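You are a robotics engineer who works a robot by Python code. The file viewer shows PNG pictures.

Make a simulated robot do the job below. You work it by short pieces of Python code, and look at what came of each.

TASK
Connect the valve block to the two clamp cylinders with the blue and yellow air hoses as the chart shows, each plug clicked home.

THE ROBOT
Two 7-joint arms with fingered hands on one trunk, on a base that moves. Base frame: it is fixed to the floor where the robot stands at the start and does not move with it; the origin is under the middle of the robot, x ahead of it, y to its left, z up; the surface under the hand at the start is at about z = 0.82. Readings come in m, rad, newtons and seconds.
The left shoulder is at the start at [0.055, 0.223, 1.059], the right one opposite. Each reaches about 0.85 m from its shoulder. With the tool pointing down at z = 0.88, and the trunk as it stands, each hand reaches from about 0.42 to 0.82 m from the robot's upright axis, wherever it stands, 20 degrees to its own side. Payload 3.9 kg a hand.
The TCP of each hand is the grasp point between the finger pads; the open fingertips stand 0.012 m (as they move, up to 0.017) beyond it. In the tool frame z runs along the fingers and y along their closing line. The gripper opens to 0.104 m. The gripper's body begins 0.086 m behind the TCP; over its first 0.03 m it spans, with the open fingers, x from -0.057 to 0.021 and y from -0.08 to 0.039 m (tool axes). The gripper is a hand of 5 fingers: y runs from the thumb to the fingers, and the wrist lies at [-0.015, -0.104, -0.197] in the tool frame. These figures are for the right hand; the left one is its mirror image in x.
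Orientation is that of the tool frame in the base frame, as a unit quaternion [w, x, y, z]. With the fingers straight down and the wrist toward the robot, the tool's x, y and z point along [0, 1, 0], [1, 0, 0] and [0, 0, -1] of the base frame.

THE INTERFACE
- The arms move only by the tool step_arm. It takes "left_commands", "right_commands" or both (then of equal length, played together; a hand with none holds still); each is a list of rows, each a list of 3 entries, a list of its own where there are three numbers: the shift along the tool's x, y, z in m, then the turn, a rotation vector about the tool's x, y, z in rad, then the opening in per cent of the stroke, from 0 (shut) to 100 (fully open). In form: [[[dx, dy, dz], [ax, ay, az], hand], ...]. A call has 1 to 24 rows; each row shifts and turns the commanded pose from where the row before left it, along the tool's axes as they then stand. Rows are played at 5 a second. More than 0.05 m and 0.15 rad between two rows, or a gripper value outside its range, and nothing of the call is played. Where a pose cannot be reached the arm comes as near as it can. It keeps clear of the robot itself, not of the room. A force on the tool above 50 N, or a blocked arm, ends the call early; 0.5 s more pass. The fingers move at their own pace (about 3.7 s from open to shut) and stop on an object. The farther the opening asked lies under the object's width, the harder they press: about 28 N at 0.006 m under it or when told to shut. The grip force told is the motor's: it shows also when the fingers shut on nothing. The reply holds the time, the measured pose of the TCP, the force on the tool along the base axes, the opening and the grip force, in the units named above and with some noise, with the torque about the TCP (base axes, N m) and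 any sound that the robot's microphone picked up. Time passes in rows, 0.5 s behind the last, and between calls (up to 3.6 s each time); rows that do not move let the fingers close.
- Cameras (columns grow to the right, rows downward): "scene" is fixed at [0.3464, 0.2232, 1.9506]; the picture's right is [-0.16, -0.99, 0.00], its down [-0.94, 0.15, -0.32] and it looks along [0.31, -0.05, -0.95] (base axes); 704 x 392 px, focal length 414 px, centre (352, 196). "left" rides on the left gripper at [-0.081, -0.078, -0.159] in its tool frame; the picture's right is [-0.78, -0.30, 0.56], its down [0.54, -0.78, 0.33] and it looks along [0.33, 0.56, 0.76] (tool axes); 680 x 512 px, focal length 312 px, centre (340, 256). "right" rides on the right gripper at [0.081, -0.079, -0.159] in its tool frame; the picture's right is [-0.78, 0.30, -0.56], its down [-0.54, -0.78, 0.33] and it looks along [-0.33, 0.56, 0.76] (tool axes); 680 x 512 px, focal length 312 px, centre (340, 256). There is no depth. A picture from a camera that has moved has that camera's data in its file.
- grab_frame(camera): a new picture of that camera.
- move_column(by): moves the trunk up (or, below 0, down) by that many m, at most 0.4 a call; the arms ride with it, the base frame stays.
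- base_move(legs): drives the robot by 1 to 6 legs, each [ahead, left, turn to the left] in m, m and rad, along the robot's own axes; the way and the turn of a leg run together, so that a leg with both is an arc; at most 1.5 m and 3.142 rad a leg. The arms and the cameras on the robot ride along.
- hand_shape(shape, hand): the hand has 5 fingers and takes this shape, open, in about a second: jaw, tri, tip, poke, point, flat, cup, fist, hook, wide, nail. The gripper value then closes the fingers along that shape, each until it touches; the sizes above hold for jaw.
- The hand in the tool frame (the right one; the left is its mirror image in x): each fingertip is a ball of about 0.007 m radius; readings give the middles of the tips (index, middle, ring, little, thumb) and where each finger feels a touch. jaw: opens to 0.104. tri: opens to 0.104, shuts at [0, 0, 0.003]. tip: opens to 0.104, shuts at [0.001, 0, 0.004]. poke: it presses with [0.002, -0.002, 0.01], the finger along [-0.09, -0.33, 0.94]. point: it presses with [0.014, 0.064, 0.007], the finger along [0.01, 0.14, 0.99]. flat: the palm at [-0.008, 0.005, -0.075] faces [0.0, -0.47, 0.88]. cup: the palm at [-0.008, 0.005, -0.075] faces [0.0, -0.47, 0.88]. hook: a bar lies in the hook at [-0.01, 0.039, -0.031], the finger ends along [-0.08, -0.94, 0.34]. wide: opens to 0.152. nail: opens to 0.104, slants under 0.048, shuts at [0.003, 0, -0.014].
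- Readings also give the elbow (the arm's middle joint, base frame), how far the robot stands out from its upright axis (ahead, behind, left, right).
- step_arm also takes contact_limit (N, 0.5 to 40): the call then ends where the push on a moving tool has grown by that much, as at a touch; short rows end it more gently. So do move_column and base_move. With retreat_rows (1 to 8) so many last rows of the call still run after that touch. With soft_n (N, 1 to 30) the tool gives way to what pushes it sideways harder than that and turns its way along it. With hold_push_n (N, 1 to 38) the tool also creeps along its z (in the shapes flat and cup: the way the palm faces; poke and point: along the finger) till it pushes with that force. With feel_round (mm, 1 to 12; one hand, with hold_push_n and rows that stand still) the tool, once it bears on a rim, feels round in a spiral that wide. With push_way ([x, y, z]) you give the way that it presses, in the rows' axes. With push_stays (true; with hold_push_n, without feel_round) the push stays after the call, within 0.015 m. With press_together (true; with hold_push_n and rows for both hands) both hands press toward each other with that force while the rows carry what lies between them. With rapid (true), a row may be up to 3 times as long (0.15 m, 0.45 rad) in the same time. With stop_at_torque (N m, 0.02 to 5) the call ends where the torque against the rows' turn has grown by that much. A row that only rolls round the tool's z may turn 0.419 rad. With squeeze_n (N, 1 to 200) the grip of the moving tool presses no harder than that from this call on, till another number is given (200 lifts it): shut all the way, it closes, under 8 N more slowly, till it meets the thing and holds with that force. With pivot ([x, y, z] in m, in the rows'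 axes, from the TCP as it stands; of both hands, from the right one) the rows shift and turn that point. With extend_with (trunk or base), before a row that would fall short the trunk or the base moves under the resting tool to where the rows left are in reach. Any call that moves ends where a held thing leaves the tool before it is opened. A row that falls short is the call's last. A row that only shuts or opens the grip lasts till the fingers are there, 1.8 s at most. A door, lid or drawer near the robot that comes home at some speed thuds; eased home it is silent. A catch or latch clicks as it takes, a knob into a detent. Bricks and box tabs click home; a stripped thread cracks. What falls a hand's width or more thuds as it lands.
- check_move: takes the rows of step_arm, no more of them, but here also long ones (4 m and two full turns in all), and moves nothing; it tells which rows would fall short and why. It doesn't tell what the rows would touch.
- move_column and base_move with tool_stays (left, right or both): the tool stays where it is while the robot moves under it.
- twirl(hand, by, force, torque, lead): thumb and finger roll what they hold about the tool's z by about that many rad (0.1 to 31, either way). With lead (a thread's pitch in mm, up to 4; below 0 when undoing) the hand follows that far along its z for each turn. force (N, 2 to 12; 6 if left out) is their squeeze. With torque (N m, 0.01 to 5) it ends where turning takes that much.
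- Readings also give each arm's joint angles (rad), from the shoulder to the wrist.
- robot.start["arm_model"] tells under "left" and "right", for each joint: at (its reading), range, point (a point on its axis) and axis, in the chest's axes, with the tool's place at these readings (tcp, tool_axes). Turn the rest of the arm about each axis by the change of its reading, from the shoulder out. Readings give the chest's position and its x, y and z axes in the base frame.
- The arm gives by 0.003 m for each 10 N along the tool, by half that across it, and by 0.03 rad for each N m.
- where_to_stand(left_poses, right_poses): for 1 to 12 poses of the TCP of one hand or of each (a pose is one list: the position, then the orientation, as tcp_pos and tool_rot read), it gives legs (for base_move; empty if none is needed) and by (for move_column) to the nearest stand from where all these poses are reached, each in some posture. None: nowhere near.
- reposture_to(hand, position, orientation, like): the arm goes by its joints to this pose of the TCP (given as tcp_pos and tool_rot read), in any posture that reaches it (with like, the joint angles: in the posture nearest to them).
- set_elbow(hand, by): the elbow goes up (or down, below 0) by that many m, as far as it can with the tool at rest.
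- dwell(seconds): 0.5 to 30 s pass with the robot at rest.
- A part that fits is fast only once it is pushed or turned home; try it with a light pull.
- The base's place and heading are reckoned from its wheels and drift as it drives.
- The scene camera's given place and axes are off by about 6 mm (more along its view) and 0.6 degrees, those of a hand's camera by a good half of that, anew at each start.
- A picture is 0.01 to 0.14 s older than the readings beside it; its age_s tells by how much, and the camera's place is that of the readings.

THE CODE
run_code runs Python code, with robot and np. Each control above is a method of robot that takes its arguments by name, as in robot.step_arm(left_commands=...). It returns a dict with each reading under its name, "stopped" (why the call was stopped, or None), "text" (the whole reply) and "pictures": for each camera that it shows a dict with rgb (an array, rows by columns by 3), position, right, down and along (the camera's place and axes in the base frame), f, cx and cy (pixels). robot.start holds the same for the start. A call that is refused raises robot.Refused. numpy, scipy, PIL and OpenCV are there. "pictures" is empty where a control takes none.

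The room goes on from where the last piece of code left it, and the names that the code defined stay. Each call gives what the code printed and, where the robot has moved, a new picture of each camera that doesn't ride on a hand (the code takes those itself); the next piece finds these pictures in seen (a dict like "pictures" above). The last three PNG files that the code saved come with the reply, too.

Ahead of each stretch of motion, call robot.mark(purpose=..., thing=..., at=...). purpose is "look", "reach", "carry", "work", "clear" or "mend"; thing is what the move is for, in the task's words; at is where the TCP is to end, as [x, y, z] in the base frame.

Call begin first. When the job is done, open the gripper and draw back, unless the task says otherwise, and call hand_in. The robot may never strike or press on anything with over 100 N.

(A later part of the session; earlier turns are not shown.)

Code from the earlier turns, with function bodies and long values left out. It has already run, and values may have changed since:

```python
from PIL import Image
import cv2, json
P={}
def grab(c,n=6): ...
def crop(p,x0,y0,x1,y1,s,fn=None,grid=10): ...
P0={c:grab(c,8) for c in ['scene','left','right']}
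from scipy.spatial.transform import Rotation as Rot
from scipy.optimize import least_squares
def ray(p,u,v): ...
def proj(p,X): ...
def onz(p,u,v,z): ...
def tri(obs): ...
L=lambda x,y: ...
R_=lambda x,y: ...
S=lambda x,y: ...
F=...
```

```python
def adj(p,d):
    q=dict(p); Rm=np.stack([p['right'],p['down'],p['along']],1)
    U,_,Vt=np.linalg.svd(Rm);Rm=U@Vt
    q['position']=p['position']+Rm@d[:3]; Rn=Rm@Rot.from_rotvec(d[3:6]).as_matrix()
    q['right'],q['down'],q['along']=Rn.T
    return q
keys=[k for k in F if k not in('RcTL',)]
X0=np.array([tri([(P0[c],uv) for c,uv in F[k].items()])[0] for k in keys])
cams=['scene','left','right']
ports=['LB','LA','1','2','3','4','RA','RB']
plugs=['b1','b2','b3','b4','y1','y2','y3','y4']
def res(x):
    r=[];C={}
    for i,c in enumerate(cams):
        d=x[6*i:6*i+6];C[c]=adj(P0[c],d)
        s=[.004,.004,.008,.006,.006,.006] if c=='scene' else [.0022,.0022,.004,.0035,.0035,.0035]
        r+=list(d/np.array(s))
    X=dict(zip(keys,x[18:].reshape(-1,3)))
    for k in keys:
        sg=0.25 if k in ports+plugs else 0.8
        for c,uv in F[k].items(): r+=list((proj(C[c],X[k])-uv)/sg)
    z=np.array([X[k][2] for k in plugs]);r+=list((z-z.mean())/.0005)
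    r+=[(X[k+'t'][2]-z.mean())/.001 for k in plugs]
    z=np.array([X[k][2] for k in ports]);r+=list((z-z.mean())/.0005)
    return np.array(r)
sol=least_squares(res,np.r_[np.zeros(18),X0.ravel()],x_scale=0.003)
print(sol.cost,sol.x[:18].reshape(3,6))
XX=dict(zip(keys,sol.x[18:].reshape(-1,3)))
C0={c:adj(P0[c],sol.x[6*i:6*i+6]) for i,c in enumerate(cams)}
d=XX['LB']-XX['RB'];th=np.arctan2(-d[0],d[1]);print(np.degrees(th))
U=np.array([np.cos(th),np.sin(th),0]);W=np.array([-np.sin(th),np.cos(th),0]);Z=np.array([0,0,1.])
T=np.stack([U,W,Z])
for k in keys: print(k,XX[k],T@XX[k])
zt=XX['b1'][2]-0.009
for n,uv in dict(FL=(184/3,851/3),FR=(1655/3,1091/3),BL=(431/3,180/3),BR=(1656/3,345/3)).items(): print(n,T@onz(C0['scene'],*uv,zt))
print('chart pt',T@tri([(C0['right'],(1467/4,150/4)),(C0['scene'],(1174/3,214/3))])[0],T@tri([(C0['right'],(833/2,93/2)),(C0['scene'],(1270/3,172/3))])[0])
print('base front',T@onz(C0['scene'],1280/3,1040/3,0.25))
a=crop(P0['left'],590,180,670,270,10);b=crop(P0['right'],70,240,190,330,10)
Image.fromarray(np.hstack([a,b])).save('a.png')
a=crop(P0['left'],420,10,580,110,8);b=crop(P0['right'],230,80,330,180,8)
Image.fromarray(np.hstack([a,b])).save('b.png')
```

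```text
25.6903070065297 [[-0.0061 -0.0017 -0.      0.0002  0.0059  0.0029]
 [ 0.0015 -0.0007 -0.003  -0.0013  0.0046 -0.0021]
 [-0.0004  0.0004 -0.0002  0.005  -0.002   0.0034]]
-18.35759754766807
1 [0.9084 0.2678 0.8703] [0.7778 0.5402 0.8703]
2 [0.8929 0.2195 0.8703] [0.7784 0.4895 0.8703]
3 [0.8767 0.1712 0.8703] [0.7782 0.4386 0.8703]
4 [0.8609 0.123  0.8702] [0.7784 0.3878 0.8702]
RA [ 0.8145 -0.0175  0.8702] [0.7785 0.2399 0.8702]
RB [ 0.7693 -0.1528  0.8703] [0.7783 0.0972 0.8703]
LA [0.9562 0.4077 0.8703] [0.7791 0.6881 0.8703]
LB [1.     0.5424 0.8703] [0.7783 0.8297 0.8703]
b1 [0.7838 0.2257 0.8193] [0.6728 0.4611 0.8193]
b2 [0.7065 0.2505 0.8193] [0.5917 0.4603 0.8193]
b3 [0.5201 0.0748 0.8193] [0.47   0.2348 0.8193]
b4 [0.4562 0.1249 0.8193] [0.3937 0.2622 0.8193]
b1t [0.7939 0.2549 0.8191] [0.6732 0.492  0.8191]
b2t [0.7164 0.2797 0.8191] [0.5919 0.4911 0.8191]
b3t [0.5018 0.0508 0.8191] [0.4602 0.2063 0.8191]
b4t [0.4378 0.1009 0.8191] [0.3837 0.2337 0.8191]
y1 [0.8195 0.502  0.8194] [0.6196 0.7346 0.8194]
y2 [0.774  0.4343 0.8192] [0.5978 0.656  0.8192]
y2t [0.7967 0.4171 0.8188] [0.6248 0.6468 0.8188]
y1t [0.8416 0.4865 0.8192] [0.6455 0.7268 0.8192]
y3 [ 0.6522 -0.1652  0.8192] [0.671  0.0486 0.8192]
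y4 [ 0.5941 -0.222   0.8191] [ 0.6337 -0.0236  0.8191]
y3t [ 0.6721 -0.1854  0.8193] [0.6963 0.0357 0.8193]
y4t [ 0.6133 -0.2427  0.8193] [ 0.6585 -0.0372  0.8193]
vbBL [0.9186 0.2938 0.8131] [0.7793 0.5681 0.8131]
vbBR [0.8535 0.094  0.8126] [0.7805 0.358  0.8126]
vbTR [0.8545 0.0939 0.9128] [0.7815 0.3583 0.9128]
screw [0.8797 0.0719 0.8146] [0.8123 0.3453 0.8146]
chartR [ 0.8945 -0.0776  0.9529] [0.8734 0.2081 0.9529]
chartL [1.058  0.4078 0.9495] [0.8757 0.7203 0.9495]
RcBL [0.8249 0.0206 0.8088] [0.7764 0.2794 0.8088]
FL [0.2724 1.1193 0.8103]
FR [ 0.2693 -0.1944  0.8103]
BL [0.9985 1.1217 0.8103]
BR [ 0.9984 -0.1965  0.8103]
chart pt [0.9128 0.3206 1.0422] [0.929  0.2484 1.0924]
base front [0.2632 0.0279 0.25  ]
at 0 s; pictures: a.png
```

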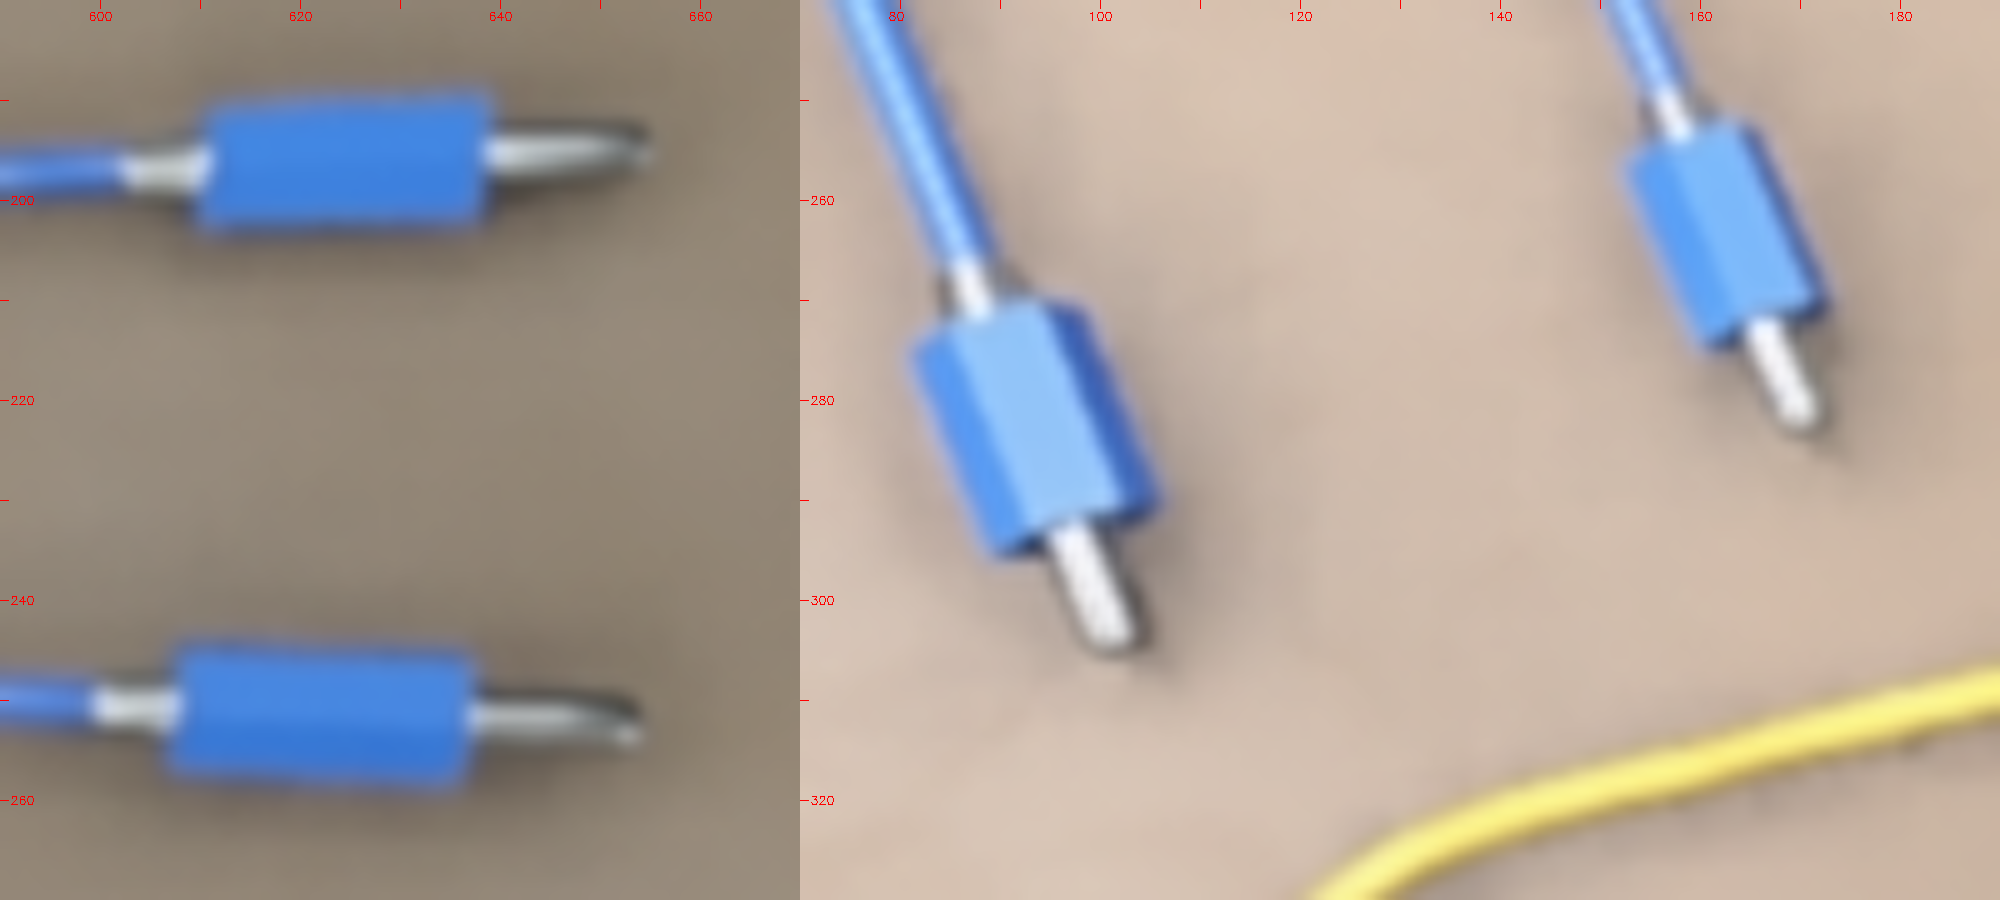

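```python
AM=robot.start['arm_model']
def rodr(a,t):
    K=np.array([[0,-a[2],a[1]],[a[2],0,-a[0]],[-a[1],a[0],0]]);return np.eye(3)+np.sin(t)*K+(1-np.cos(t))*K@K
MD={h:dict(at=np.array(m['at']),pt=np.array(m['point']),ax=np.array([np.array(a)/np.linalg.norm(a) for a in m['axis']]),tcp=np.array(m['tcp']),R=Rot.from_matrix(np.array(m['tool_axes']).T).as_matrix(),rg=np.array(m['range'])) for h,m in AM.items()}
def fk(h,q):
    m=MD[h];Rm=np.eye(3);t=np.zeros(3);pts=[];axs=[]
    for i in range(7):
        pts.append(Rm@m['pt'][i]+t);axs.append(Rm@m['ax'][i])
        Ri=rodr(m['ax'][i],q[i]-m['at'][i]);t=t+Rm@(m['pt'][i]-Ri@m['pt'][i]);Rm=Rm@Ri
    return Rm@m['tcp']+t,Rm@m['R'],np.array(pts),np.array(axs)
def ik(h,p,Rm,q,it=60,center=0.1):
    q=np.array(q,float);rg=MD[h]['rg'];mid=rg.mean(1);hw=(rg[:,1]-rg[:,0])/2
    for i in range(it):
        P_,R2,pts,axs=fk(h,q)
        e=np.r_[p-P_,0.3*Rot.from_matrix(Rm@R2.T).as_rotvec()]
        J=np.vstack([np.cross(axs,P_-pts).T,0.3*axs.T])
        Ji=J.T@np.linalg.inv(J@J.T+1e-4*np.eye(6))
        dq=Ji@e
        if i<it-5: dq+=(np.eye(7)-Ji@J)@(-center*((q-mid)/hw)**5)
        dq*=min(1,0.3/np.abs(dq).max());q=np.clip(q+dq,rg[:,0],rg[:,1])
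    return q,np.linalg.norm(e),np.min(np.minimum(q-rg[:,0],rg[:,1]-q))
def toolR(h,phi,pitch=0,roll=0):
    # table frame. plug heading phi; pitch: fingers lean toward the plug's tip; roll about plug axis (wrist goes toward the fingers' side)
    s=1 if h=='right' else -1
    R0=np.array([[s,0,0],[0,-s,0],[0,0,-1.]]).T
    return Rot.from_euler('z',phi,degrees=True).as_matrix()@Rot.from_euler('x',s*roll,degrees=True).as_matrix()@Rot.from_euler('y',-pitch,degrees=True).as_matrix()@R0
print(toolR('right',0,12,20),toolR('right',0,12,20)@[-.015,-.104,-.197])
XT={k:T@v for k,v in XX.items()}
head={k:np.degrees(np.arctan2(*(XT[k+'t']-XT[k])[[1,0]])) for k in plugs};print(head)
Rc0=np.array(robot.start['chest axes']).T;pc0=np.array([0.018,0,1.0641])
def tochest(st,p,Rm):
    Rb=Rot.from_euler('z',st[2],degrees=True).as_matrix();Rc=Rb@Rc0;pc=Rb@pc0+[st[0],st[1],st[3] if len(st)>3 else 0]
    return Rc.T@(p-pc),Rc.T@Rm,Rc,pc
rng=np.random.default_rng(0)
def sols(h,st,p,Rm,n=12):
    pp,RR,Rc,pc=tochest(st,p,Rm);out=[]
    for i in range(n):
        rg=MD[h]['rg'];q,e,m=ik(h,pp,RR,rng.uniform(rg[:,0],rg[:,1])*0.8,80,0.5)
        if e<1e-3: out.append((m,q,Rc@fk(h,q)[2][3]+pc))
    return sorted(out,key=lambda x:-x[0])
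st=(0.12,0.46,0)
for h,k,ph,ro in [('right','b1',90,0),('right','1',0,0),('right','1',0,25),('right','RA',0,0),('right','RB',0,0),('right','y4',-28,0),('left','b4',-110,0),('left','y2',-17,0),('left','3',0,0)]:
    s=sols(h,st,XT[k],toolR(h,ph,12,ro));print(h,k,ro)
    for m,q,e in s[:4]: print('  ',round(m,2),np.round(q,2),np.round(e,2))
```

```text
[[ 0.9781  0.      0.2079]
 [-0.0711 -0.9397  0.3345]
 [ 0.1954 -0.342  -0.9192]] [-0.0556  0.0329  0.2137]
{'b1': np.float64(89.32996152928796), 'b2': np.float64(89.66221202303981), 'b3': np.float64(-108.99550989935467), 'b4': np.float64(-109.24552039574765), 'y1': np.float64(-16.626293493407815), 'y2': np.float64(-18.787067476066547), 'y3': np.float64(-27.114792975668326), 'y4': np.float64(-28.690677537207602)}
right b1 0
   0.65 [ 1.44  0.42 -1.37  1.77  0.74 -1.35  1.41] [0.47 0.12 0.98]
   0.62 [ 1.75  0.42 -1.75  1.77 -2.24  1.13 -1.52] [0.48 0.12 1.06]
   0.62 [ 1.75  0.42 -1.75  1.77 -2.24  1.13 -1.52] [0.48 0.12 1.06]
   0.62 [ 1.75  0.42 -1.75  1.77 -2.24  1.13 -1.52] [0.48 0.12 1.06]
right 1 0
right 1 25
right RA 0
   0.33 [ 1.94  0.29 -1.99  1.11 -1.82  1.68 -0.73] [0.49 0.16 1.12]
   0.24 [ 1.85  0.32 -1.8   1.11  1.17 -1.77  2.38] [0.49 0.15 1.09]
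   0.23 [ 1.85  0.32 -1.8   1.11  1.16 -1.77  2.38] [0.49 0.15 1.09]
   0.12 [ 1.19 -0.28  0.09  1.11 -0.95 -1.88  1.39] [0.46 0.32 0.91]
right RB 0
   0.41 [ 1.92  0.6  -1.93  1.17 -1.98  1.6  -0.93] [0.45 0.07 1.1 ]
   0.41 [ 1.92  0.6  -1.93  1.17 -1.98  1.6  -0.93] [0.45 0.07 1.1 ]
   0.3 [ 1.78  0.62 -1.66  1.17  0.98 -1.71  2.16] [0.45 0.06 1.07]
   0.3 [ 1.78  0.62 -1.66  1.17  0.98 -1.71  2.16] [0.45 0.06 1.07]
right y4 0
   0.2 [ 1.07 -0.2   0.73  1.54 -1.32 -1.64  1.13] [0.44 0.29 0.87]
   0.2 [ 1.07 -0.2   0.73  1.54 -1.32 -1.64  1.13] [0.44 0.29 0.87]
   0.2 [ 1.07 -0.2   0.73  1.54 -1.32 -1.64  1.13] [0.44 0.29 0.87]
   0.2 [ 1.07 -0.2   0.73  1.54 -1.32 -1.64  1.13] [0.44 0.29 0.87]
left b4 0
   0.2 [ 1.6  -0.2  -1.68  2.05  0.75 -1.6   1.98] [0.49 0.6  1.02]
   0.2 [ 1.63 -0.2  -1.69  2.05  0.76 -1.58  1.99] [0.49 0.6  1.02]
   0.15 [ 1.9  -0.25 -1.82  2.05 -2.24  1.36 -0.95] [0.48 0.58 1.11]
left y2 0
   0.33 [ 2.03  0.56 -2.09  2.06 -1.93  1.68 -0.3 ] [0.45 0.84 1.13]
   0.33 [ 2.03  0.56 -2.09  2.06 -1.93  1.68 -0.3 ] [0.45 0.84 1.13]
   0.05 [ 0.55 -0.36 -0.14  2.06  2.13  1.96 -2.24] [0.31 0.57 0.78]
   0.04 [ 0.55 -0.35 -0.15  2.06 -1.   -1.97  0.91] [0.31 0.57 0.78]
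left 3 0
at 0 s; pictures: none, as the robot has not moved
```

```python
for pts,c in [([(602.5,197.2),(611,196.6),(638.6,195.2),(655.2,194.6)],'left'),([(599.4,250.3),(608,250.7),(636.8,251.3),(654,251.8)],'left'),([(86.4,266.3),(88.8,271.5),(97.0,292.3),(102.3,305.5)],'right')]:
    q=np.array([onz(C0[c],*p,0.8193) for p in pts]);print(np.linalg.norm(np.diff(q,axis=0),axis=1))
print('width',np.linalg.norm(onz(C0['right'],85,285.5,.8193)-onz(C0['right'],102,279.5,.8193)))
print('foot',T@onz(C0['left'],378,376,0),T@onz(C0['left'],355,376,0))
print('solenoid',T@tri([(C0['left'],L(862,152)),(C0['right'],R_(1098,296))])[0],T@tri([(C0['left'],L(1160,68)),(C0['scene'],S(1203,314))])[0])
seed={'right':[1.9,0.4,-1.9,1.2,-1.9,1.5,-0.9],'left':[1.9,0.4,-1.9,1.2,-1.9,1.5,-0.9]}
def rep(st,items):
    print('stand',st)
    for h,k,ro in items:
        ph=head.get(k,0);p=XT[k]-([.016,0,0] if k in ports else np.zeros(3))
        pp,RR,Rc,pc=tochest(st,p,toolR(h,ph,7,ro));q,e,m=ik(h,pp,RR,seed[h],150,0.5)
        print('  ',h,k,ro,'err %.4f m %.2f'%(e,m),np.round(q,2),np.round(Rc@fk(h,q)[2][3]+pc,2))
for u0 in (0.07,0.11):
    rep((u0,0.62,0),[('right','b1',0),('right','b2',0),('right','RA',0),('right','RA',15),('right','1',15),('right','1',25),('right','y2',0),('right','2',10)])
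    rep((u0,0.36,0),[('left','b3',0),('left','b4',0),('left','LA',10),('left','3',20),('left','2',10),('left','LB',0),('left','y1',0),('left','y2',0)])
    rep((u0,0.52,0),[('right','y3',0),('right','y4',0),('right','4',20),('right','RB',0)])
def pose(h,p,ph,pi,ro):
    q=Rot.from_matrix(T.T@toolR(h,ph,pi,ro)).as_quat();return [float(v) for v in list(T.T@p)+[q[3],*q[:3]]]
print(robot.where_to_stand(right_poses=[pose('right',XT['b1'],90,7,0),pose('right',XT['1']-[.016,0,0],0,7,15),pose('right',XT['RA']-[.016,0,0],0,7,15)])['text'])
print(robot.where_to_stand(right_poses=[pose('right',XT['1']+[.15,0,0],0,7,15),pose('right',XT['RA']+[.15,0,0],0,7,15)])['text'])
crop(P0['left'],200,330,680,512,3,'a.png');
```

```text
[0.0092 0.0282 0.016 ]
[0.0089 0.0283 0.0158]
[0.0074 0.0289 0.0182]
width 0.018159567502364058
foot [0.3212 1.0503 0.    ] [0.329  1.1697 0.    ]
solenoid [0.7828 0.3723 0.9417] [0.7807 0.2644 0.9098]
stand (0.07, 0.62, 0)
   right b1 0 err 0.0000 m 0.71 [ 1.7   0.75 -1.68  1.71 -2.15  1.04 -1.94] [0.38 0.19 1.05]
   right b2 0 err 0.0000 m 0.47 [ 1.64  0.89 -1.62  2.04 -2.26  1.17 -1.79] [0.35 0.15 1.04]
   right RA 0 err 0.0000 m 0.43 [ 1.85  0.44 -1.89  0.77 -1.95  1.57 -1.2 ] [0.43 0.27 1.09]
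   right RA 15 err 0.0000 m 0.48 [ 1.83  0.5  -1.76  0.69 -1.8   1.53 -1.33] [0.42 0.26 1.09]
   right 1 15 err 0.0000 m 0.24 [ 1.8  -0.16 -1.75  0.33 -1.75  1.67 -1.05] [0.45 0.47 1.08]
   right 1 25 err 0.0000 m 0.40 [ 1.82  0.   -1.73  0.55 -1.62  1.6  -0.97] [0.45 0.42 1.09]
   right y2 0 err 0.0000 m 0.06 [ 1.82 -0.34 -1.99  0.76 -1.41  1.94 -0.18] [0.43 0.52 1.08]
   right 2 10 err 0.0000 m 0.33 [ 1.83 -0.03 -1.83  0.52 -1.76  1.68 -1.01] [0.45 0.42 1.09]
stand (0.07, 0.36, 0)
   left b3 0 err 0.0000 m 0.48 [ 1.85  0.08 -1.83  1.98 -2.24  1.24 -1.34] [0.45 0.59 1.09]
   left b4 0 err 0.0000 m 0.27 [ 1.92  0.05 -1.87  2.24 -2.27  1.35 -1.08] [0.45 0.58 1.12]
   left LA 10 err 0.0000 m 0.43 [ 1.85  0.42 -1.83  0.77 -1.82  1.57 -1.18] [0.43 0.7  1.09]
   left 3 20 err 0.0000 m 0.33 [ 1.82 -0.07 -1.74  0.46 -1.68  1.63 -1.  ] [0.45 0.54 1.08]
   left 2 10 err 0.0000 m 0.33 [ 1.83 -0.02 -1.83  0.53 -1.76  1.68 -1.01] [0.45 0.56 1.09]
   left LB 0 err 0.0000 m 0.54 [ 1.81  0.51 -1.84  0.6  -2.    1.46 -1.4 ] [0.42 0.73 1.08]
   left y1 0 err 0.0000 m 0.41 [ 1.84  0.96 -1.86  1.76 -2.16  1.6  -0.98] [0.33 0.84 1.08]
   left y2 0 err 0.0000 m 0.35 [ 1.92  0.82 -1.96  1.88 -2.08  1.66 -0.77] [0.36 0.81 1.1 ]
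stand (0.07, 0.52, 0)
   right y3 0 err 0.0000 m 0.29 [ 1.82  0.68 -1.95  0.97 -1.88  1.72 -0.78] [0.39 0.1  1.07]
   right y4 0 err 0.0000 m 0.31 [ 1.82  0.86 -1.91  1.05 -1.95  1.69 -0.84] [0.35 0.06 1.07]
   right 4 20 err 0.0000 m 0.40 [ 1.84  0.1  -1.78  0.64 -1.65  1.61 -0.98] [0.45 0.28 1.09]
   right RB 0 err 0.0000 m 0.48 [ 1.84  0.49 -1.87  0.72 -1.98  1.53 -1.28] [0.42 0.16 1.09]
stand (0.11, 0.62, 0)
   right b1 0 err 0.0000 m 0.64 [ 1.67  0.82 -1.65  1.88 -2.21  1.11 -1.86] [0.4  0.17 1.04]
   right b2 0 err 0.0000 m 0.32 [ 1.61  0.94 -1.6   2.19 -2.31  1.24 -1.72] [0.37 0.14 1.03]
   right RA 0 err 0.0000 m 0.38 [ 1.91  0.59 -1.93  1.09 -1.94  1.63 -1.04] [0.45 0.23 1.1 ]
   right RA 15 err 0.0000 m 0.45 [ 1.88  0.67 -1.8   1.03 -1.8   1.56 -1.16] [0.43 0.21 1.1 ]
   right 1 15 err 0.0000 m 0.34 [ 1.9   0.05 -1.87  0.85 -1.6   1.67 -0.76] [0.49 0.4  1.11]
   right 1 25 err 0.0000 m 0.43 [ 1.89  0.17 -1.8   0.95 -1.55  1.58 -0.75] [0.49 0.36 1.11]
   right y2 0 err 0.0000 m 0.12 [ 1.9  -0.28 -2.02  1.02 -1.28  1.89 -0.  ] [0.47 0.5  1.1 ]
   right 2 10 err 0.0000 m 0.32 [ 1.92  0.14 -1.92  0.93 -1.64  1.68 -0.77] [0.49 0.37 1.11]
stand (0.11, 0.36, 0)
   left b3 0 err 0.0000 m 0.43 [ 1.89  0.03 -1.85  2.08 -2.24  1.3  -1.21] [0.49 0.57 1.11]
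   left b4 0 err 0.0000 m 0.19 [ 1.98 -0.04 -1.88  2.32 -2.24  1.4  -0.92] [0.48 0.55 1.13]
   left LA 10 err 0.0000 m 0.40 [ 1.91  0.57 -1.87  1.09 -1.8   1.61 -1.02] [0.45 0.74 1.11]
   left 3 20 err 0.0000 m 0.39 [ 1.9   0.11 -1.83  0.9  -1.57  1.62 -0.75] [0.49 0.6  1.11]
   left 2 10 err 0.0000 m 0.32 [ 1.92  0.14 -1.92  0.94 -1.64  1.68 -0.77] [0.49 0.61 1.11]
   left LB 0 err 0.0000 m 0.47 [ 1.87  0.71 -1.87  0.98 -2.02  1.54 -1.24] [0.43 0.78 1.09]
   left y1 0 err 0.0000 m 0.35 [ 1.84  1.06 -1.85  1.92 -2.18  1.66 -0.93] [0.34 0.86 1.07]
   left y2 0 err 0.0000 m 0.30 [ 1.93  0.89 -1.98  2.04 -2.08  1.7  -0.69] [0.38 0.82 1.1 ]
stand (0.11, 0.52, 0)
   right y3 0 err 0.0000 m 0.26 [ 1.87  0.82 -1.98  1.24 -1.87  1.75 -0.66] [0.4  0.07 1.08]
   right y4 0 err 0.0000 m 0.27 [ 1.85  1.   -1.92  1.29 -1.97  1.74 -0.76] [0.36 0.03 1.07]
   right 4 20 err 0.0000 m 0.40 [ 1.91  0.25 -1.84  1.01 -1.59  1.6  -0.78] [0.48 0.23 1.11]
   right RB 0 err 0.0000 m 0.41 [ 1.9   0.65 -1.9   1.05 -1.98  1.59 -1.13] [0.44 0.11 1.1 ]
legs: [[0.3, 0.45, 0.0], [0.0, 0.0, 0.262]]
by: 0.0
legs: [[0.3, 0.45, 0.0], [0.0, 0.0, 0.524]]
by: 0.0
at 0 s; pictures: scene, a.png
```

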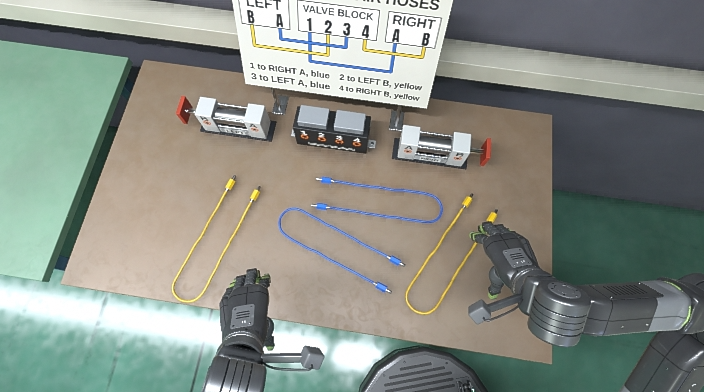

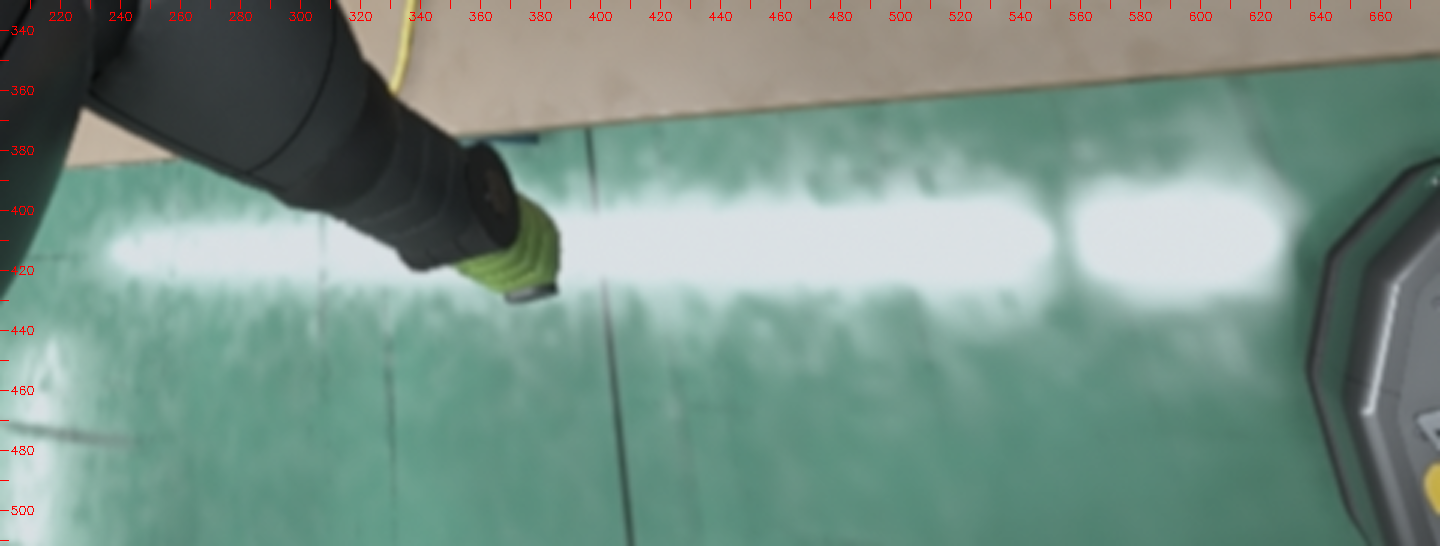

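```python
def legto(cur,st):
    # cur: x,y,heading(base frame); st: u,w,heading deg (table frame)
    tgt=T.T@[st[0],st[1],0];dth=th+np.radians(st[2])-cur[2]
    d=Rot.from_euler('z',-(cur[2]+dth/2)).apply([tgt[0]-cur[0],tgt[1]-cur[1],0])/np.sinc(dth/2/np.pi)
    return [float(d[0]),float(d[1]),float(dth)]
leg=legto(robot.start['robot x, y, heading'],(0.10,0.60,0));print(leg)
robot.mark(purpose='reach',thing='first plug of the far blue air hose',at=[float(v) for v in XX['b1']])
r=robot.base_move(legs=[leg]);print(r['text'])
if not r['stopped']:
    r=robot.hand_shape(shape='tri',hand='right');print(r['right_fingertips'],r['right_width'])
print(T@[*r['robot x, y, heading'][:2],0])
P1={c:grab(c,4) for c in cams};r1=r
Image.fromarray(P1['left']['rgb']).resize((1360,1024),Image.LANCZOS).save('l.png')
Image.fromarray(P1['right']['rgb']).resize((1360,1024),Image.LANCZOS).save('r.png')
```

```text
[0.19775251203165792, 0.57887719210212, -0.3224005199628445]
time: 4.3
left_tcp_pos: [0.7902, 0.7372, 1.1766]
left_tool_rot: [0.001, 0.812, 0.583, -0.001]
left_force: [0.1, 0.0, 0.5]
left_ft_torque: [-0.04, -0.02, 0.01]
left_width: 0.1037
left_grip_force: 0.0
left_shape: jaw
left_fingertips: [[-0.0061, 0.0581, 0.003], [0.0103, 0.0587, 0.004], [0.0282, 0.06, -0.0001], [0.0432, 0.0569, -0.019], [-0.0004, -0.0595, 0.0016]]
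left_joint angles: [0.169, 2.105, 0.634, 1.754, 1.977, -1.431, 0.476]
left_elbow: [0.5073, 0.9781, 1.235]
right_tcp_pos: [0.6742, 0.3375, 1.1458]
right_tool_rot: [-0.001, 0.813, 0.582, 0.0]
right_force: [-0.3, 0.0, -0.2]
right_ft_torque: [0.02, -0.01, 0.01]
right_width: 0.1038
right_grip_force: 0.1
right_shape: jaw
right_fingertips: [[0.0062, 0.0588, 0.0031], [-0.0113, 0.0586, 0.004], [-0.0284, 0.059, -0.0004], [-0.0429, 0.057, -0.0187], [-0.0002, -0.0586, 0.0016]]
right_joint angles: [2.414, 0.469, -1.421, 1.794, -1.497, 1.728, -1.806]
right_elbow: [0.4398, 0.1019, 1.2541]
trunk travel left (down, up): [-0.182, 0.209]
robot x, y, heading: [0.2809, 0.5264, -0.327]
stands out: [0.51, 0.422, 0.578, 0.416]
chest position: [0.2964, 0.5229, 1.0644]
chest axes: [[0.9351, -0.3179, -0.1567], [0.3218, 0.9468, -0.001], [0.1487, -0.0495, 0.9876]]
[[0.0089, 0.0575, 0.0036], [-0.0085, 0.0597, 0.004], [-0.0258, -0.0066, -0.0525], [-0.0362, -0.0096, -0.0561], [-0.0002, -0.0586, 0.0016]] 0.102
[0.1008 0.5881 0.    ]
at 5 s; pictures: scene, l.png, r.png
```

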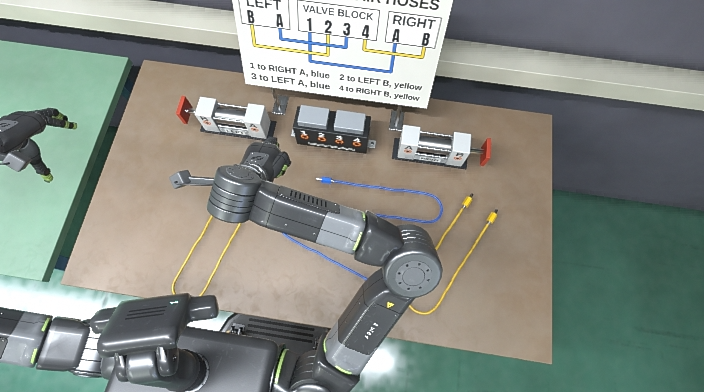

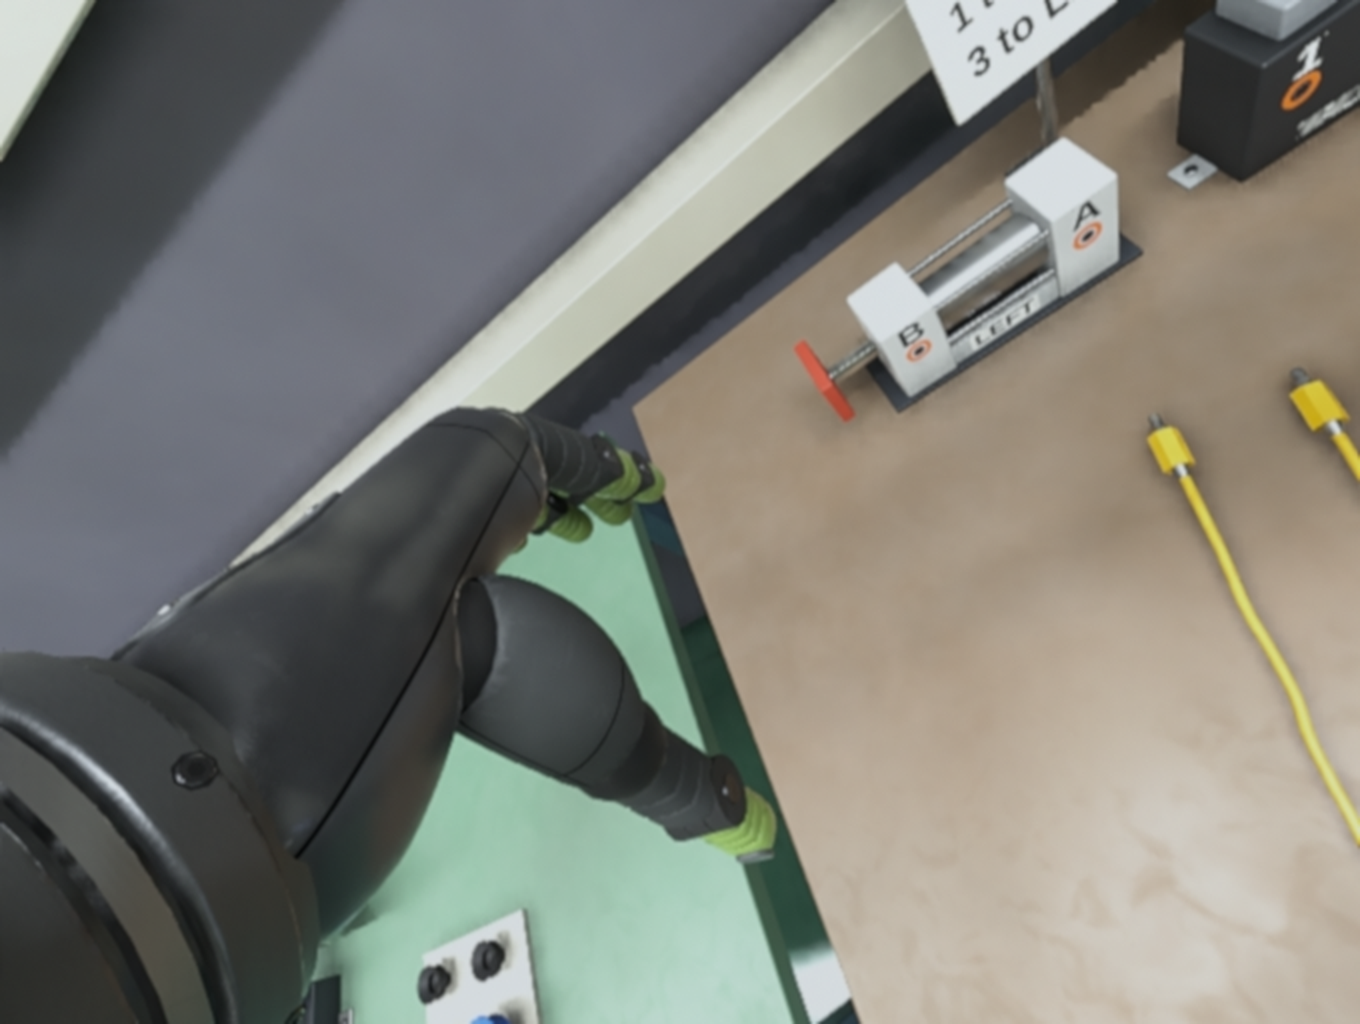

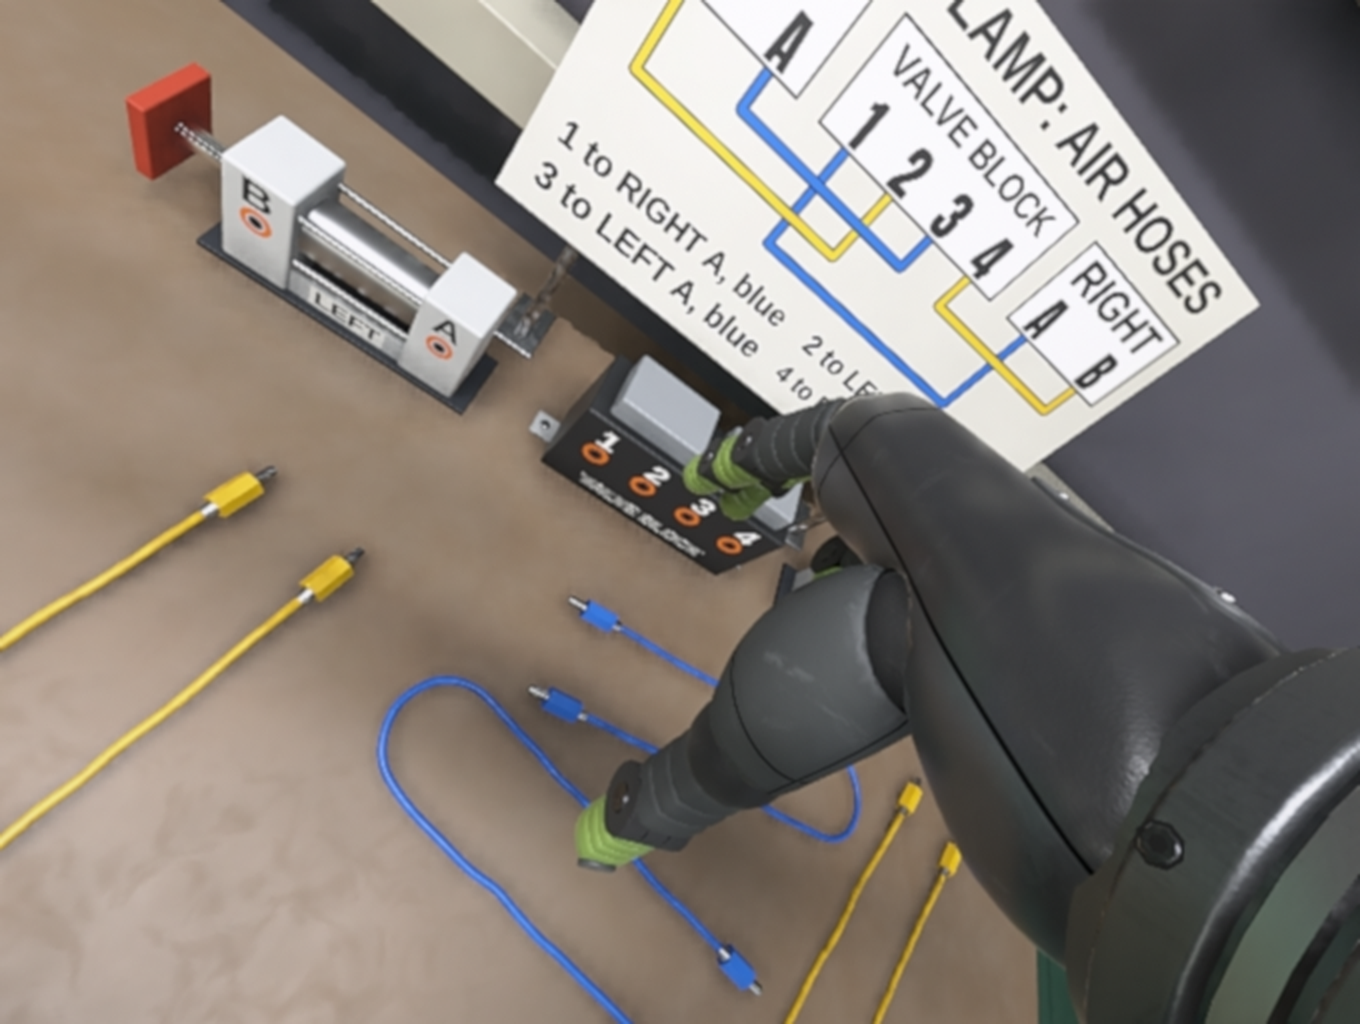

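```python
def colmap(rgb,kind):
    f=rgb.astype(np.float32);R,G,B=f[...,0],f[...,1],f[...,2]
    if kind=='o': return (R-G)
    if kind=='b': return (B-R)
    if kind=='y': return (G-B)
def det_port(p,X,win=None):
    uv=proj(p,X);dist=(X-p['position'])@p['along'];rad=int(win or (0.016*p['f']/dist+5))
    x0,y0=int(uv[0])-rad,int(uv[1])-rad
    H,Wd=p['rgb'].shape[:2]
    if dist<0.03 or x0<0 or y0<0 or x0+2*rad>Wd or y0+2*rad>H: return None
    s=6;m=cv2.resize(colmap(p['rgb'][y0:y0+2*rad,x0:x0+2*rad],'o'),None,fx=s,fy=s,interpolation=cv2.INTER_CUBIC)
    if m.max()<45: return None
    mk=(m>max(34,0.5*np.percentile(m[m>34],80))).astype(np.uint8)
    n,lab,stt,_=cv2.connectedComponentsWithStats(cv2.dilate(mk,np.ones((13,13))));i=1+np.argmax(stt[1:,4])
    hull=cv2.convexHull(np.argwhere((lab==i)&(mk>0))[:,::-1].astype(np.float32));M=cv2.moments(hull)
    c=np.array([x0+(M['m10']/M['m00']+.5)/s,y0+(M['m01']/M['m00']+.5)/s])
    a=np.linspace(0,2*np.pi,40,endpoint=False);ring=proj(p,X+0.0105*(np.outer(np.cos(a),W)+np.outer(np.sin(a),Z))).astype(np.float32);M2=cv2.moments(ring)
    bias=np.array([M2['m10'],M2['m01']])/M2['m00']-uv
    return c-bias,M['m00']/s/s/M2['m00']
def det_plug(p,X,kind):
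    uv=proj(p,X);dist=(X-p['position'])@p['along'];rad=int(0.026*p['f']/dist+5)
    x0,y0=max(0,int(uv[0])-rad),max(0,int(uv[1])-rad)
    s=6;m=cv2.resize(colmap(p['rgb'][y0:y0+2*rad,x0:x0+2*rad],kind),None,fx=s,fy=s,interpolation=cv2.INTER_CUBIC)
    bg=np.median(m);hi=np.median(m[m>(bg+m.max())/2]);mk=(m>bg+0.42*(hi-bg)).astype(np.uint8)
    k=int(0.004*p['f']/dist*s)|1;mk=cv2.morphologyEx(mk,cv2.MORPH_OPEN,cv2.getStructuringElement(cv2.MORPH_ELLIPSE,(k,k)))
    dt=cv2.distanceTransform(mk,cv2.DIST_L2,3);n,lab=cv2.connectedComponents(mk);i=lab.ravel()[dt.argmax()]
    hull=cv2.convexHull(np.argwhere(lab==i)[:,::-1].astype(np.float32));M=cv2.moments(hull)
    return np.array([x0+(M['m10']/M['m00']+.5)/s,y0+(M['m01']/M['m00']+.5)/s]),M['m00']/s/s*(dist/p['f'])**2*1e6
VIEWS=[]  # cam, stand, pic, obs
def addview(c,stand,p,names,pa,manual={},show=True):
    obs=dict(manual)
    for k in names:
        d=det_port(pa,XX[k]) if k in ports else det_plug(pa,XX[k],k[0])
        if d is None: print(k,'none');continue
        if show: print(c,k,np.round(d[0],1),np.round(d[0]-proj(pa,XX[k]),1),round(d[1],2))
        obs[k]=d[0]
    VIEWS.append(dict(c=c,s=stand,p=p,obs=obs))
for c in cams:
    addview(c,0,P0[c],[k for k in ports+plugs if c in F[k] and not(c=='scene' and k=='y4')],C0[c],{k:np.array(F[k][c]) for k in keys if c in F[k] and k not in ports+plugs})
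DC={c:sol.x[6*i:6*i+6] for i,c in enumerate(cams)}
for c in ['left','right']:
    pa=adj(P1[c],DC[c]);print({k:np.round(2*proj(pa,XX[k])) for k in ['LB','LA','1','y1','y2']})
```

```text
LB none
scene LA [254.3 129.4] [-0.3  0.2] 0.52
scene 1 [304.6 136.9] [0.1 0.2] 1.59
scene 2 [322.  139.3] [0.2 0.4] 1.62
scene 3 [339.4 141.6] [0.1 0.2] 1.54
scene 4 [356.7 144.2] [0.  0.4] 1.72
RA none
RB none
scene b1 [326.2 180.4] [-0. -0.] 563.4
scene b2 [321.6 206.6] [-0.1 -0. ] 608.31
scene b3 [395.  260.7] [-0.   0.2] 582.47
scene b4 [381.4 287.2] [-0.2  0.2] 598.02
scene y1 [230.3 184.1] [-0.1  0.3] 548.23
scene y2 [255.  194.9] [-0.3  0.1] 541.56
scene y3 [467.4 201.5] [-0.2  0. ] 518.79
LB none
LA none
left 1 [386.2 116.4] [0.1 0.1] 1.54
left 2 [408.4 104.7] [0.2 0.3] 1.54
left 3 [432.4  92. ] [0.1 0.3] 1.53
left 4 [458.4  78.2] [0.1 0.2] 1.56
left RA [548.1  30.8] [-0.1  0.3] 1.05
left b1 [437.8 152.1] [-0.1 -0.1] 630.19
left b2 [445.4 184.9] [-0.1  0.1] 603.06
left b3 [624.6 196.3] [0.1 0.3] 709.62
left b4 [622.2 251.5] [0.1 0.4] 704.8
left y1 [327.5 218.1] [ 0.1 -0. ] 509.54
left y2 [356.6 215.2] [-0.  -0.1] 520.47
right 1 [194.6  26.9] [0.1 0.2] 1.6
right 2 [214.6  50.7] [-0.1  0.2] 1.61
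right 3 [234.   74.1] [-0.   0.3] 1.6
right 4 [252.9  96.7] [0.  0.2] 1.63
right RA [305.6 159.6] [0.1 0.2] 1.13
right RB [353.1 216.4] [0.3 0.1] 1.15
right b1 [171.1  97.4] [-0.5 -0.6] 649.52
right b2 [126.5 110.8] [-0.9 -0.5] 653.6
right b3 [162.3 263.2] [-0.4  0. ] 645.13
right b4 [ 93.3 282.4] [-0.1  0.2] 751.61
right y3 [325.5 274.7] [-0.1  0.2] 550.34
right y4 [339.8 315.3] [0.1 0.1] 563.57
{'LB': array([894., 362.]), 'LA': array([1055.,  250.]), '1': array([1260.,  110.]), 'y1': array([1138.,  458.]), 'y2': array([1281.,  415.])}
{'LB': array([231., 200.]), 'LA': array([417., 326.]), '1': array([576., 435.]), 'y1': array([213., 470.]), 'y2': array([307., 556.])}
at 5 s; pictures: none, as the robot has not moved
```

```python
SC={0:np.zeros(3),1:np.array([*r1['robot x, y, heading'][:2],0])};SE={0:np.zeros(3),1:np.zeros(3)}
def s2w(s,e=None):
    e=SE[s] if e is None else e
    Rz=rodr(Z,e[2]);return Rz,SC[s]+[e[0],e[1],0]-Rz@SC[s]
def wcam(p,c,s,d=None,e=None,dv=None):
    dd=DC[c] if d is None else d
    q=adj(p,dd if dv is None else dd+dv)
    if c!='scene':
        Rz,t=s2w(s,e);q['position']=Rz@q['position']+t
        for k in ['right','down','along']: q[k]=Rz@q[k]
    return q
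TOUCH=[]  # (stand,name,point in reported frame,sigma xyz table frame)
def BA(verbose=True):
    global th,U,W,T,XT
    ks=sorted({k for v in VIEWS for k in v['obs']});ss=[s for s in SE if s>0];nv=len(VIEWS)
    x0=np.r_[np.concatenate([DC[c] for c in cams]),np.concatenate([SE[s] for s in ss]),np.concatenate([XX[k] for k in ks]),np.concatenate([v.get('dv',np.zeros(6)) for v in VIEWS])]
    def un(x):
        dc={c:x[6*i:6*i+6] for i,c in enumerate(cams)};o=18
        se={0:np.zeros(3),**{s:x[o+3*i:o+3*i+3] for i,s in enumerate(ss)}};o+=3*len(ss)
        X=dict(zip(ks,x[o:o+3*len(ks)].reshape(-1,3)));o+=3*len(ks)
        return dc,se,X,x[o:].reshape(-1,6)
    def res(x):
        dc,se,X,dv=un(x);r=[]
        for c in cams: r.append(dc[c]/np.array([.004,.004,.008,.006,.006,.006] if c=='scene' else [.0022,.0022,.004,.0035,.0035,.0035]))
        for s in ss: r.append(se[s]/.1)
        for v,d in zip(VIEWS,dv):
            r.append(d/np.array([.0003]*3+[.0012]*3))
            q=wcam(v['p'],v['c'],v['s'],dc[v['c']],se[v['s']],d);kk=list(v['obs'])
            sg=np.array([0.25 if k in ports else 0.45 if k in plugs else 0.9 for k in kk])
            r.append(((proj(q,np.array([X[k] for k in kk]))-np.array([v['obs'][k] for k in kk]))/sg[:,None]).ravel())
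        z=np.array([X[k][2] for k in plugs]);r.append((z-z.mean())/.0004);r.append([(X[k+'t'][2]-z.mean())/.001 for k in plugs])
        z=np.array([X[k][2] for k in ports]);r.append((z-z.mean())/.0003)
        d=X['LB']-X['RB'];n=np.array([d[1],-d[0],0])/np.linalg.norm(d);z=np.array([X[k]@n for k in ports]);r.append((z-z.mean())/.0004)
        for s,k,p,sg in TOUCH:
            Rz,t=s2w(s,se[s]);r.append(T@(Rz@p+t-X[k])/np.array(sg))
        return np.concatenate(r)
    so=least_squares(res,x0,x_scale=0.003,loss='soft_l1',f_scale=2,max_nfev=25)
    dc,se,X,dv=un(so.x);DC.update(dc);SE.update(se);XX.update(X)
    for v,d in zip(VIEWS,dv): v['dv']=d
    d=XX['LB']-XX['RB'];th=np.arctan2(-d[0],d[1]);U=np.array([np.cos(th),np.sin(th),0]);W=np.array([-np.sin(th),np.cos(th),0]);T=np.stack([U,W,Z]);XT={k:T@v for k,v in XX.items()}
    if verbose:
        sd=np.sqrt(np.diag(np.linalg.inv(so.jac.T@so.jac)));sdc,sse,sX,_=un(sd)
        print('cost',so.cost,len(so.fun),'th',np.degrees(th))
        for c in cams: print(c,DC[c],'+-',sdc[c])
        print(SE)
        print({k:XT[k] for k in ports});print('plug z',XT['b1'][2],sX['b1'])
for c,m in dict(left={'LB':(919,350),'LA':(1087,236),'1':(1301,90),'y1':(1170,449),'y2':(1318,403)},right={'LB':(255,221),'LA':(439,347),'1':(595,453),'2':(643,485),'3':(687,516),'4':(729,544),'y1':(235,494),'y2':(328,577),'b1':(598,615),'b2':(561,704),'b3':(739,970),'y3':(910,796),'y4':(950,857)}).items():
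    VIEWS.append(dict(c=c,s=1,p=P1[c],obs={k:np.array(v)/2 for k,v in m.items()}))
BA(False)
for v in VIEWS[-2:]:
    pa=wcam(v['p'],v['c'],1)
    for k in v['obs']:
        d=det_port(pa,XX[k]) if k in ports else det_plug(pa,XX[k],k[0])
        if d is not None: print(k,np.round(d[0]-v['obs'][k],1),np.round(d[0]-proj(pa,XX[k]),1));v['obs'][k]=d[0]
for v in VIEWS[:3]:
    for k in ports:
        if v['c'] in F[k] and (k not in v['obs'] or (k=='LA')): v['obs'][k]=np.array(F[k][v['c']])+[0,0.2]
BA()
```

```text
LB [-0.1  0.2] [-0.1 -0. ]
LA [ 0.4 -0.1] [ 0.3 -0. ]
1 [0.1 0.4] [-0.   0.3]
y1 [0.1 0.3] [-0.4  0.4]
y2 [0.1 1.2] [-0.4  0.8]
LB [0.3 0.8] [0.3 0.5]
LA [0.1 0.3] [0.4 0.4]
1 [0.1 0.6] [0.2 0.4]
2 [-0.3  0.7] [0.  0.4]
3 [-0.   0.5] [0.1 0.4]
4 [0.1 0.7] [0.3 0.4]
y1 [ 0. -0.] [0.1 0.6]
y2 [-0.1  0.2] [-0.3  0.7]
b1 [0.9 0.9] [1.  0.8]
b2 [0.7 0.9] [0.6 0.7]
b3 [-0.5 -0.1] [-0.2  0.6]
y3 [0.4 0.9] [0.6 0.5]
y4 [0.4 1. ] [0.5 0.9]
cost 21.730939987994038 279 th -18.452816710101978
scene [-0.001  -0.0011 -0.0008  0.0018  0.0002  0.0032] +- [0.0031 0.0036 0.0056 0.0036 0.0029 0.003 ]
left [-0.0001 -0.0009 -0.0037 -0.0012  0.0036 -0.0017] +- [0.0019 0.0019 0.0029 0.0027 0.002  0.0026]
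right [-0.0013  0.0006  0.0018  0.008  -0.0028  0.0055] +- [0.0019 0.0018 0.0031 0.0028 0.0024 0.0023]
{0: array([0., 0., 0.]), 1: array([0.0119, 0.0151, 0.0063])}
{'LB': array([0.7781, 0.8338, 0.8711]), 'LA': array([0.7782, 0.6911, 0.8712]), '1': array([0.7781, 0.5432, 0.871 ]), '2': array([0.778 , 0.4922, 0.871 ]), '3': array([0.778 , 0.4413, 0.871 ]), '4': array([0.7781, 0.3905, 0.871 ]), 'RA': array([0.7782, 0.2427, 0.8711]), 'RB': array([0.7781, 0.1002, 0.8711])}
plug z 0.819743971563289 [0.0057 0.0023 0.0069]
at 5 s; pictures: none, as the robot has not moved
```

```python
from scipy.interpolate import CubicSpline, PchipInterpolator, BSpline
from scipy.spatial.transform import Slerp
STAND=1;last=r1
def q2R(q): return Rot.from_quat([q[1],q[2],q[3],q[0]]).as_matrix()
def cur(h,r=None):
    r=r or last;Rz,t=s2w(STAND)
    return T@(Rz@np.array(r[h+'_tcp_pos'])+t),T@Rz@q2R(r[h+'_tool_rot'])
def tobase(p):
    Rz,t=s2w(STAND);return Rz.T@(T.T@np.asarray(p)-t)
def frc(h,r=None):
    r=r or last;Rz,t=s2w(STAND);return T@Rz@np.array(r[h+'_force']),T@Rz@np.array(r[h+'_ft_torque'])
def mark(pu,thing,p): robot.mark(purpose=pu,thing=thing,at=[round(float(v),4) for v in tobase(p)])
def mkrows(p0,R0,poses,g):
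    rows=[];g=np.broadcast_to(g,len(poses))
    for (p,Rm),gg in zip(poses,g):
        rows.append([[float(v) for v in R0.T@(p-p0)],[float(v) for v in Rot.from_matrix(R0.T@Rm).as_rotvec()],float(gg)]);p0,R0=p,Rm
    return rows
def path(p0,R0,p1,R1,via=(),v=0.035,w=0.11,rwin=(0,1),nmin=2):
    cp=np.array([p0,*via,p1],float);k=min(3,len(cp)-1);n=len(cp)
    sp=BSpline(np.r_[[0]*k,np.linspace(0,1,n-k+1),[1]*k],cp,k)
    t=np.linspace(0,1,400);Pp=sp(t);s=np.r_[0,np.cumsum(np.linalg.norm(np.diff(Pp,axis=0),axis=1))]
    fr=s/s[-1] if s[-1]>1e-6 else t
    a=np.clip((fr-rwin[0])/(rwin[1]-rwin[0]),0,1)
    if rwin!=(0,1): a=0.5*a+0.5*a*a*(3-2*a)
    rv=Rot.from_matrix(R0.T@R1).as_rotvec();ang=np.linalg.norm(rv)
    c=np.r_[0,np.cumsum(np.maximum(np.diff(s)/v,np.diff(a)*ang/w)+1e-9)]
    N=max(nmin,int(np.ceil(c[-1]+1.6)))
    wt=np.minimum(1,np.minimum(np.arange(N)+1,N-np.arange(N))/2.5);cc=np.cumsum(wt)/wt.sum()*c[-1]
    return [(sp(np.interp(x,c,t)),R0@Rot.from_rotvec(rv*np.interp(x,c,a)).as_matrix()) for x in cc]
def status(h,tgt=None):
    p,Rm=cur(h);f,tq=frc(h)
    print('t',last['time'],'p',p,'F',np.round(f,1),'T',np.round(tq,2),'w',last[h+'_width'],'g',last[h+'_grip_force'],'stop',last['stopped'])
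    if tgt is not None: print('  err mm',np.round(1000*(p-tgt[0]),1),'deg',np.round(np.degrees(Rot.from_matrix(Rm@tgt[1].T).as_rotvec()),2),'q',last[h+'_joint angles'])
    ex={k:v for k,v in last.items() if k not in robot.start}
    if ex: print('  ',ex)
def step(h,rows,**kw):
    global last
    last=robot.step_arm(**{h+'_commands':rows},**kw);return last
def go(h,p1,R1,g,via=(),v=0.035,w=0.11,rwin=(0,1),nmin=2,dry=False,**kw):
    p0,R0=cur(h);R1=R0 if R1 is None else R1
    rows=mkrows(p0,R0,path(p0,R0,np.array(p1,float),R1,via,v,w,rwin,nmin),g)
    if dry: print(len(rows),robot.check_move(**{h+'_commands':rows})['text']);return
    step(h,rows,**kw);status(h,(np.array(p1),R1))
def look(h,fn='h.png',n=4):
    p=grab(h,n);Image.fromarray(p['rgb']).resize((1360,1024),Image.LANCZOS).save(fn);return p
PITCH=6
def gpose(h,c,ph,back=0.002):
    d=np.array([np.cos(np.radians(ph)),np.sin(np.radians(ph)),0])
    return np.array(c)-back*d+[0,0,0.0045],toolR(h,ph,PITCH,0)
gp,gR=gpose('right',XT['b1'],89.5)
go('right',gp+[0,0,.055],gR,42,via=[gp+[0,0,.16]],dry=True)
mark('reach','first plug of the far blue air hose',gp)
go('right',gp+[0,0,.055],gR,42,via=[gp+[0,0,.16]])
print(last['right_fingertips'],list(last['pictures']))
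pic=look('right')
```

```text
11 every row is in reach
right fingertips at the last pose, as now bent (base frame): [[0.828, 0.196, 0.879], [0.823, 0.179, 0.876], [0.752, 0.181, 0.93], [0.747, 0.17, 0.935], [0.714, 0.226, 0.879]]
t 8.3 p [0.6732 0.4613 0.8794] F [-0.   0.7 -0.2] T [ 0.01 -0.01  0.  ] w 0.0446 g 0.1 stop None
  err mm [ 0.1 -1.1  0.2] deg [-0.39  0.37  0.18] q [1.866, 0.771, -1.688, 1.862, -2.049, 1.175, -1.888]
   {"right joints allow a turn about the tool's z of": [5.411, -0.698]}
[[0.0076, 0.0288, 0.004], [-0.0092, 0.0292, 0.0031], [-0.0255, -0.0063, -0.055], [-0.0367, -0.0085, -0.0615], [0.0, -0.0309, 0.0028]] []
at 8 s; pictures: scene, h.png
```

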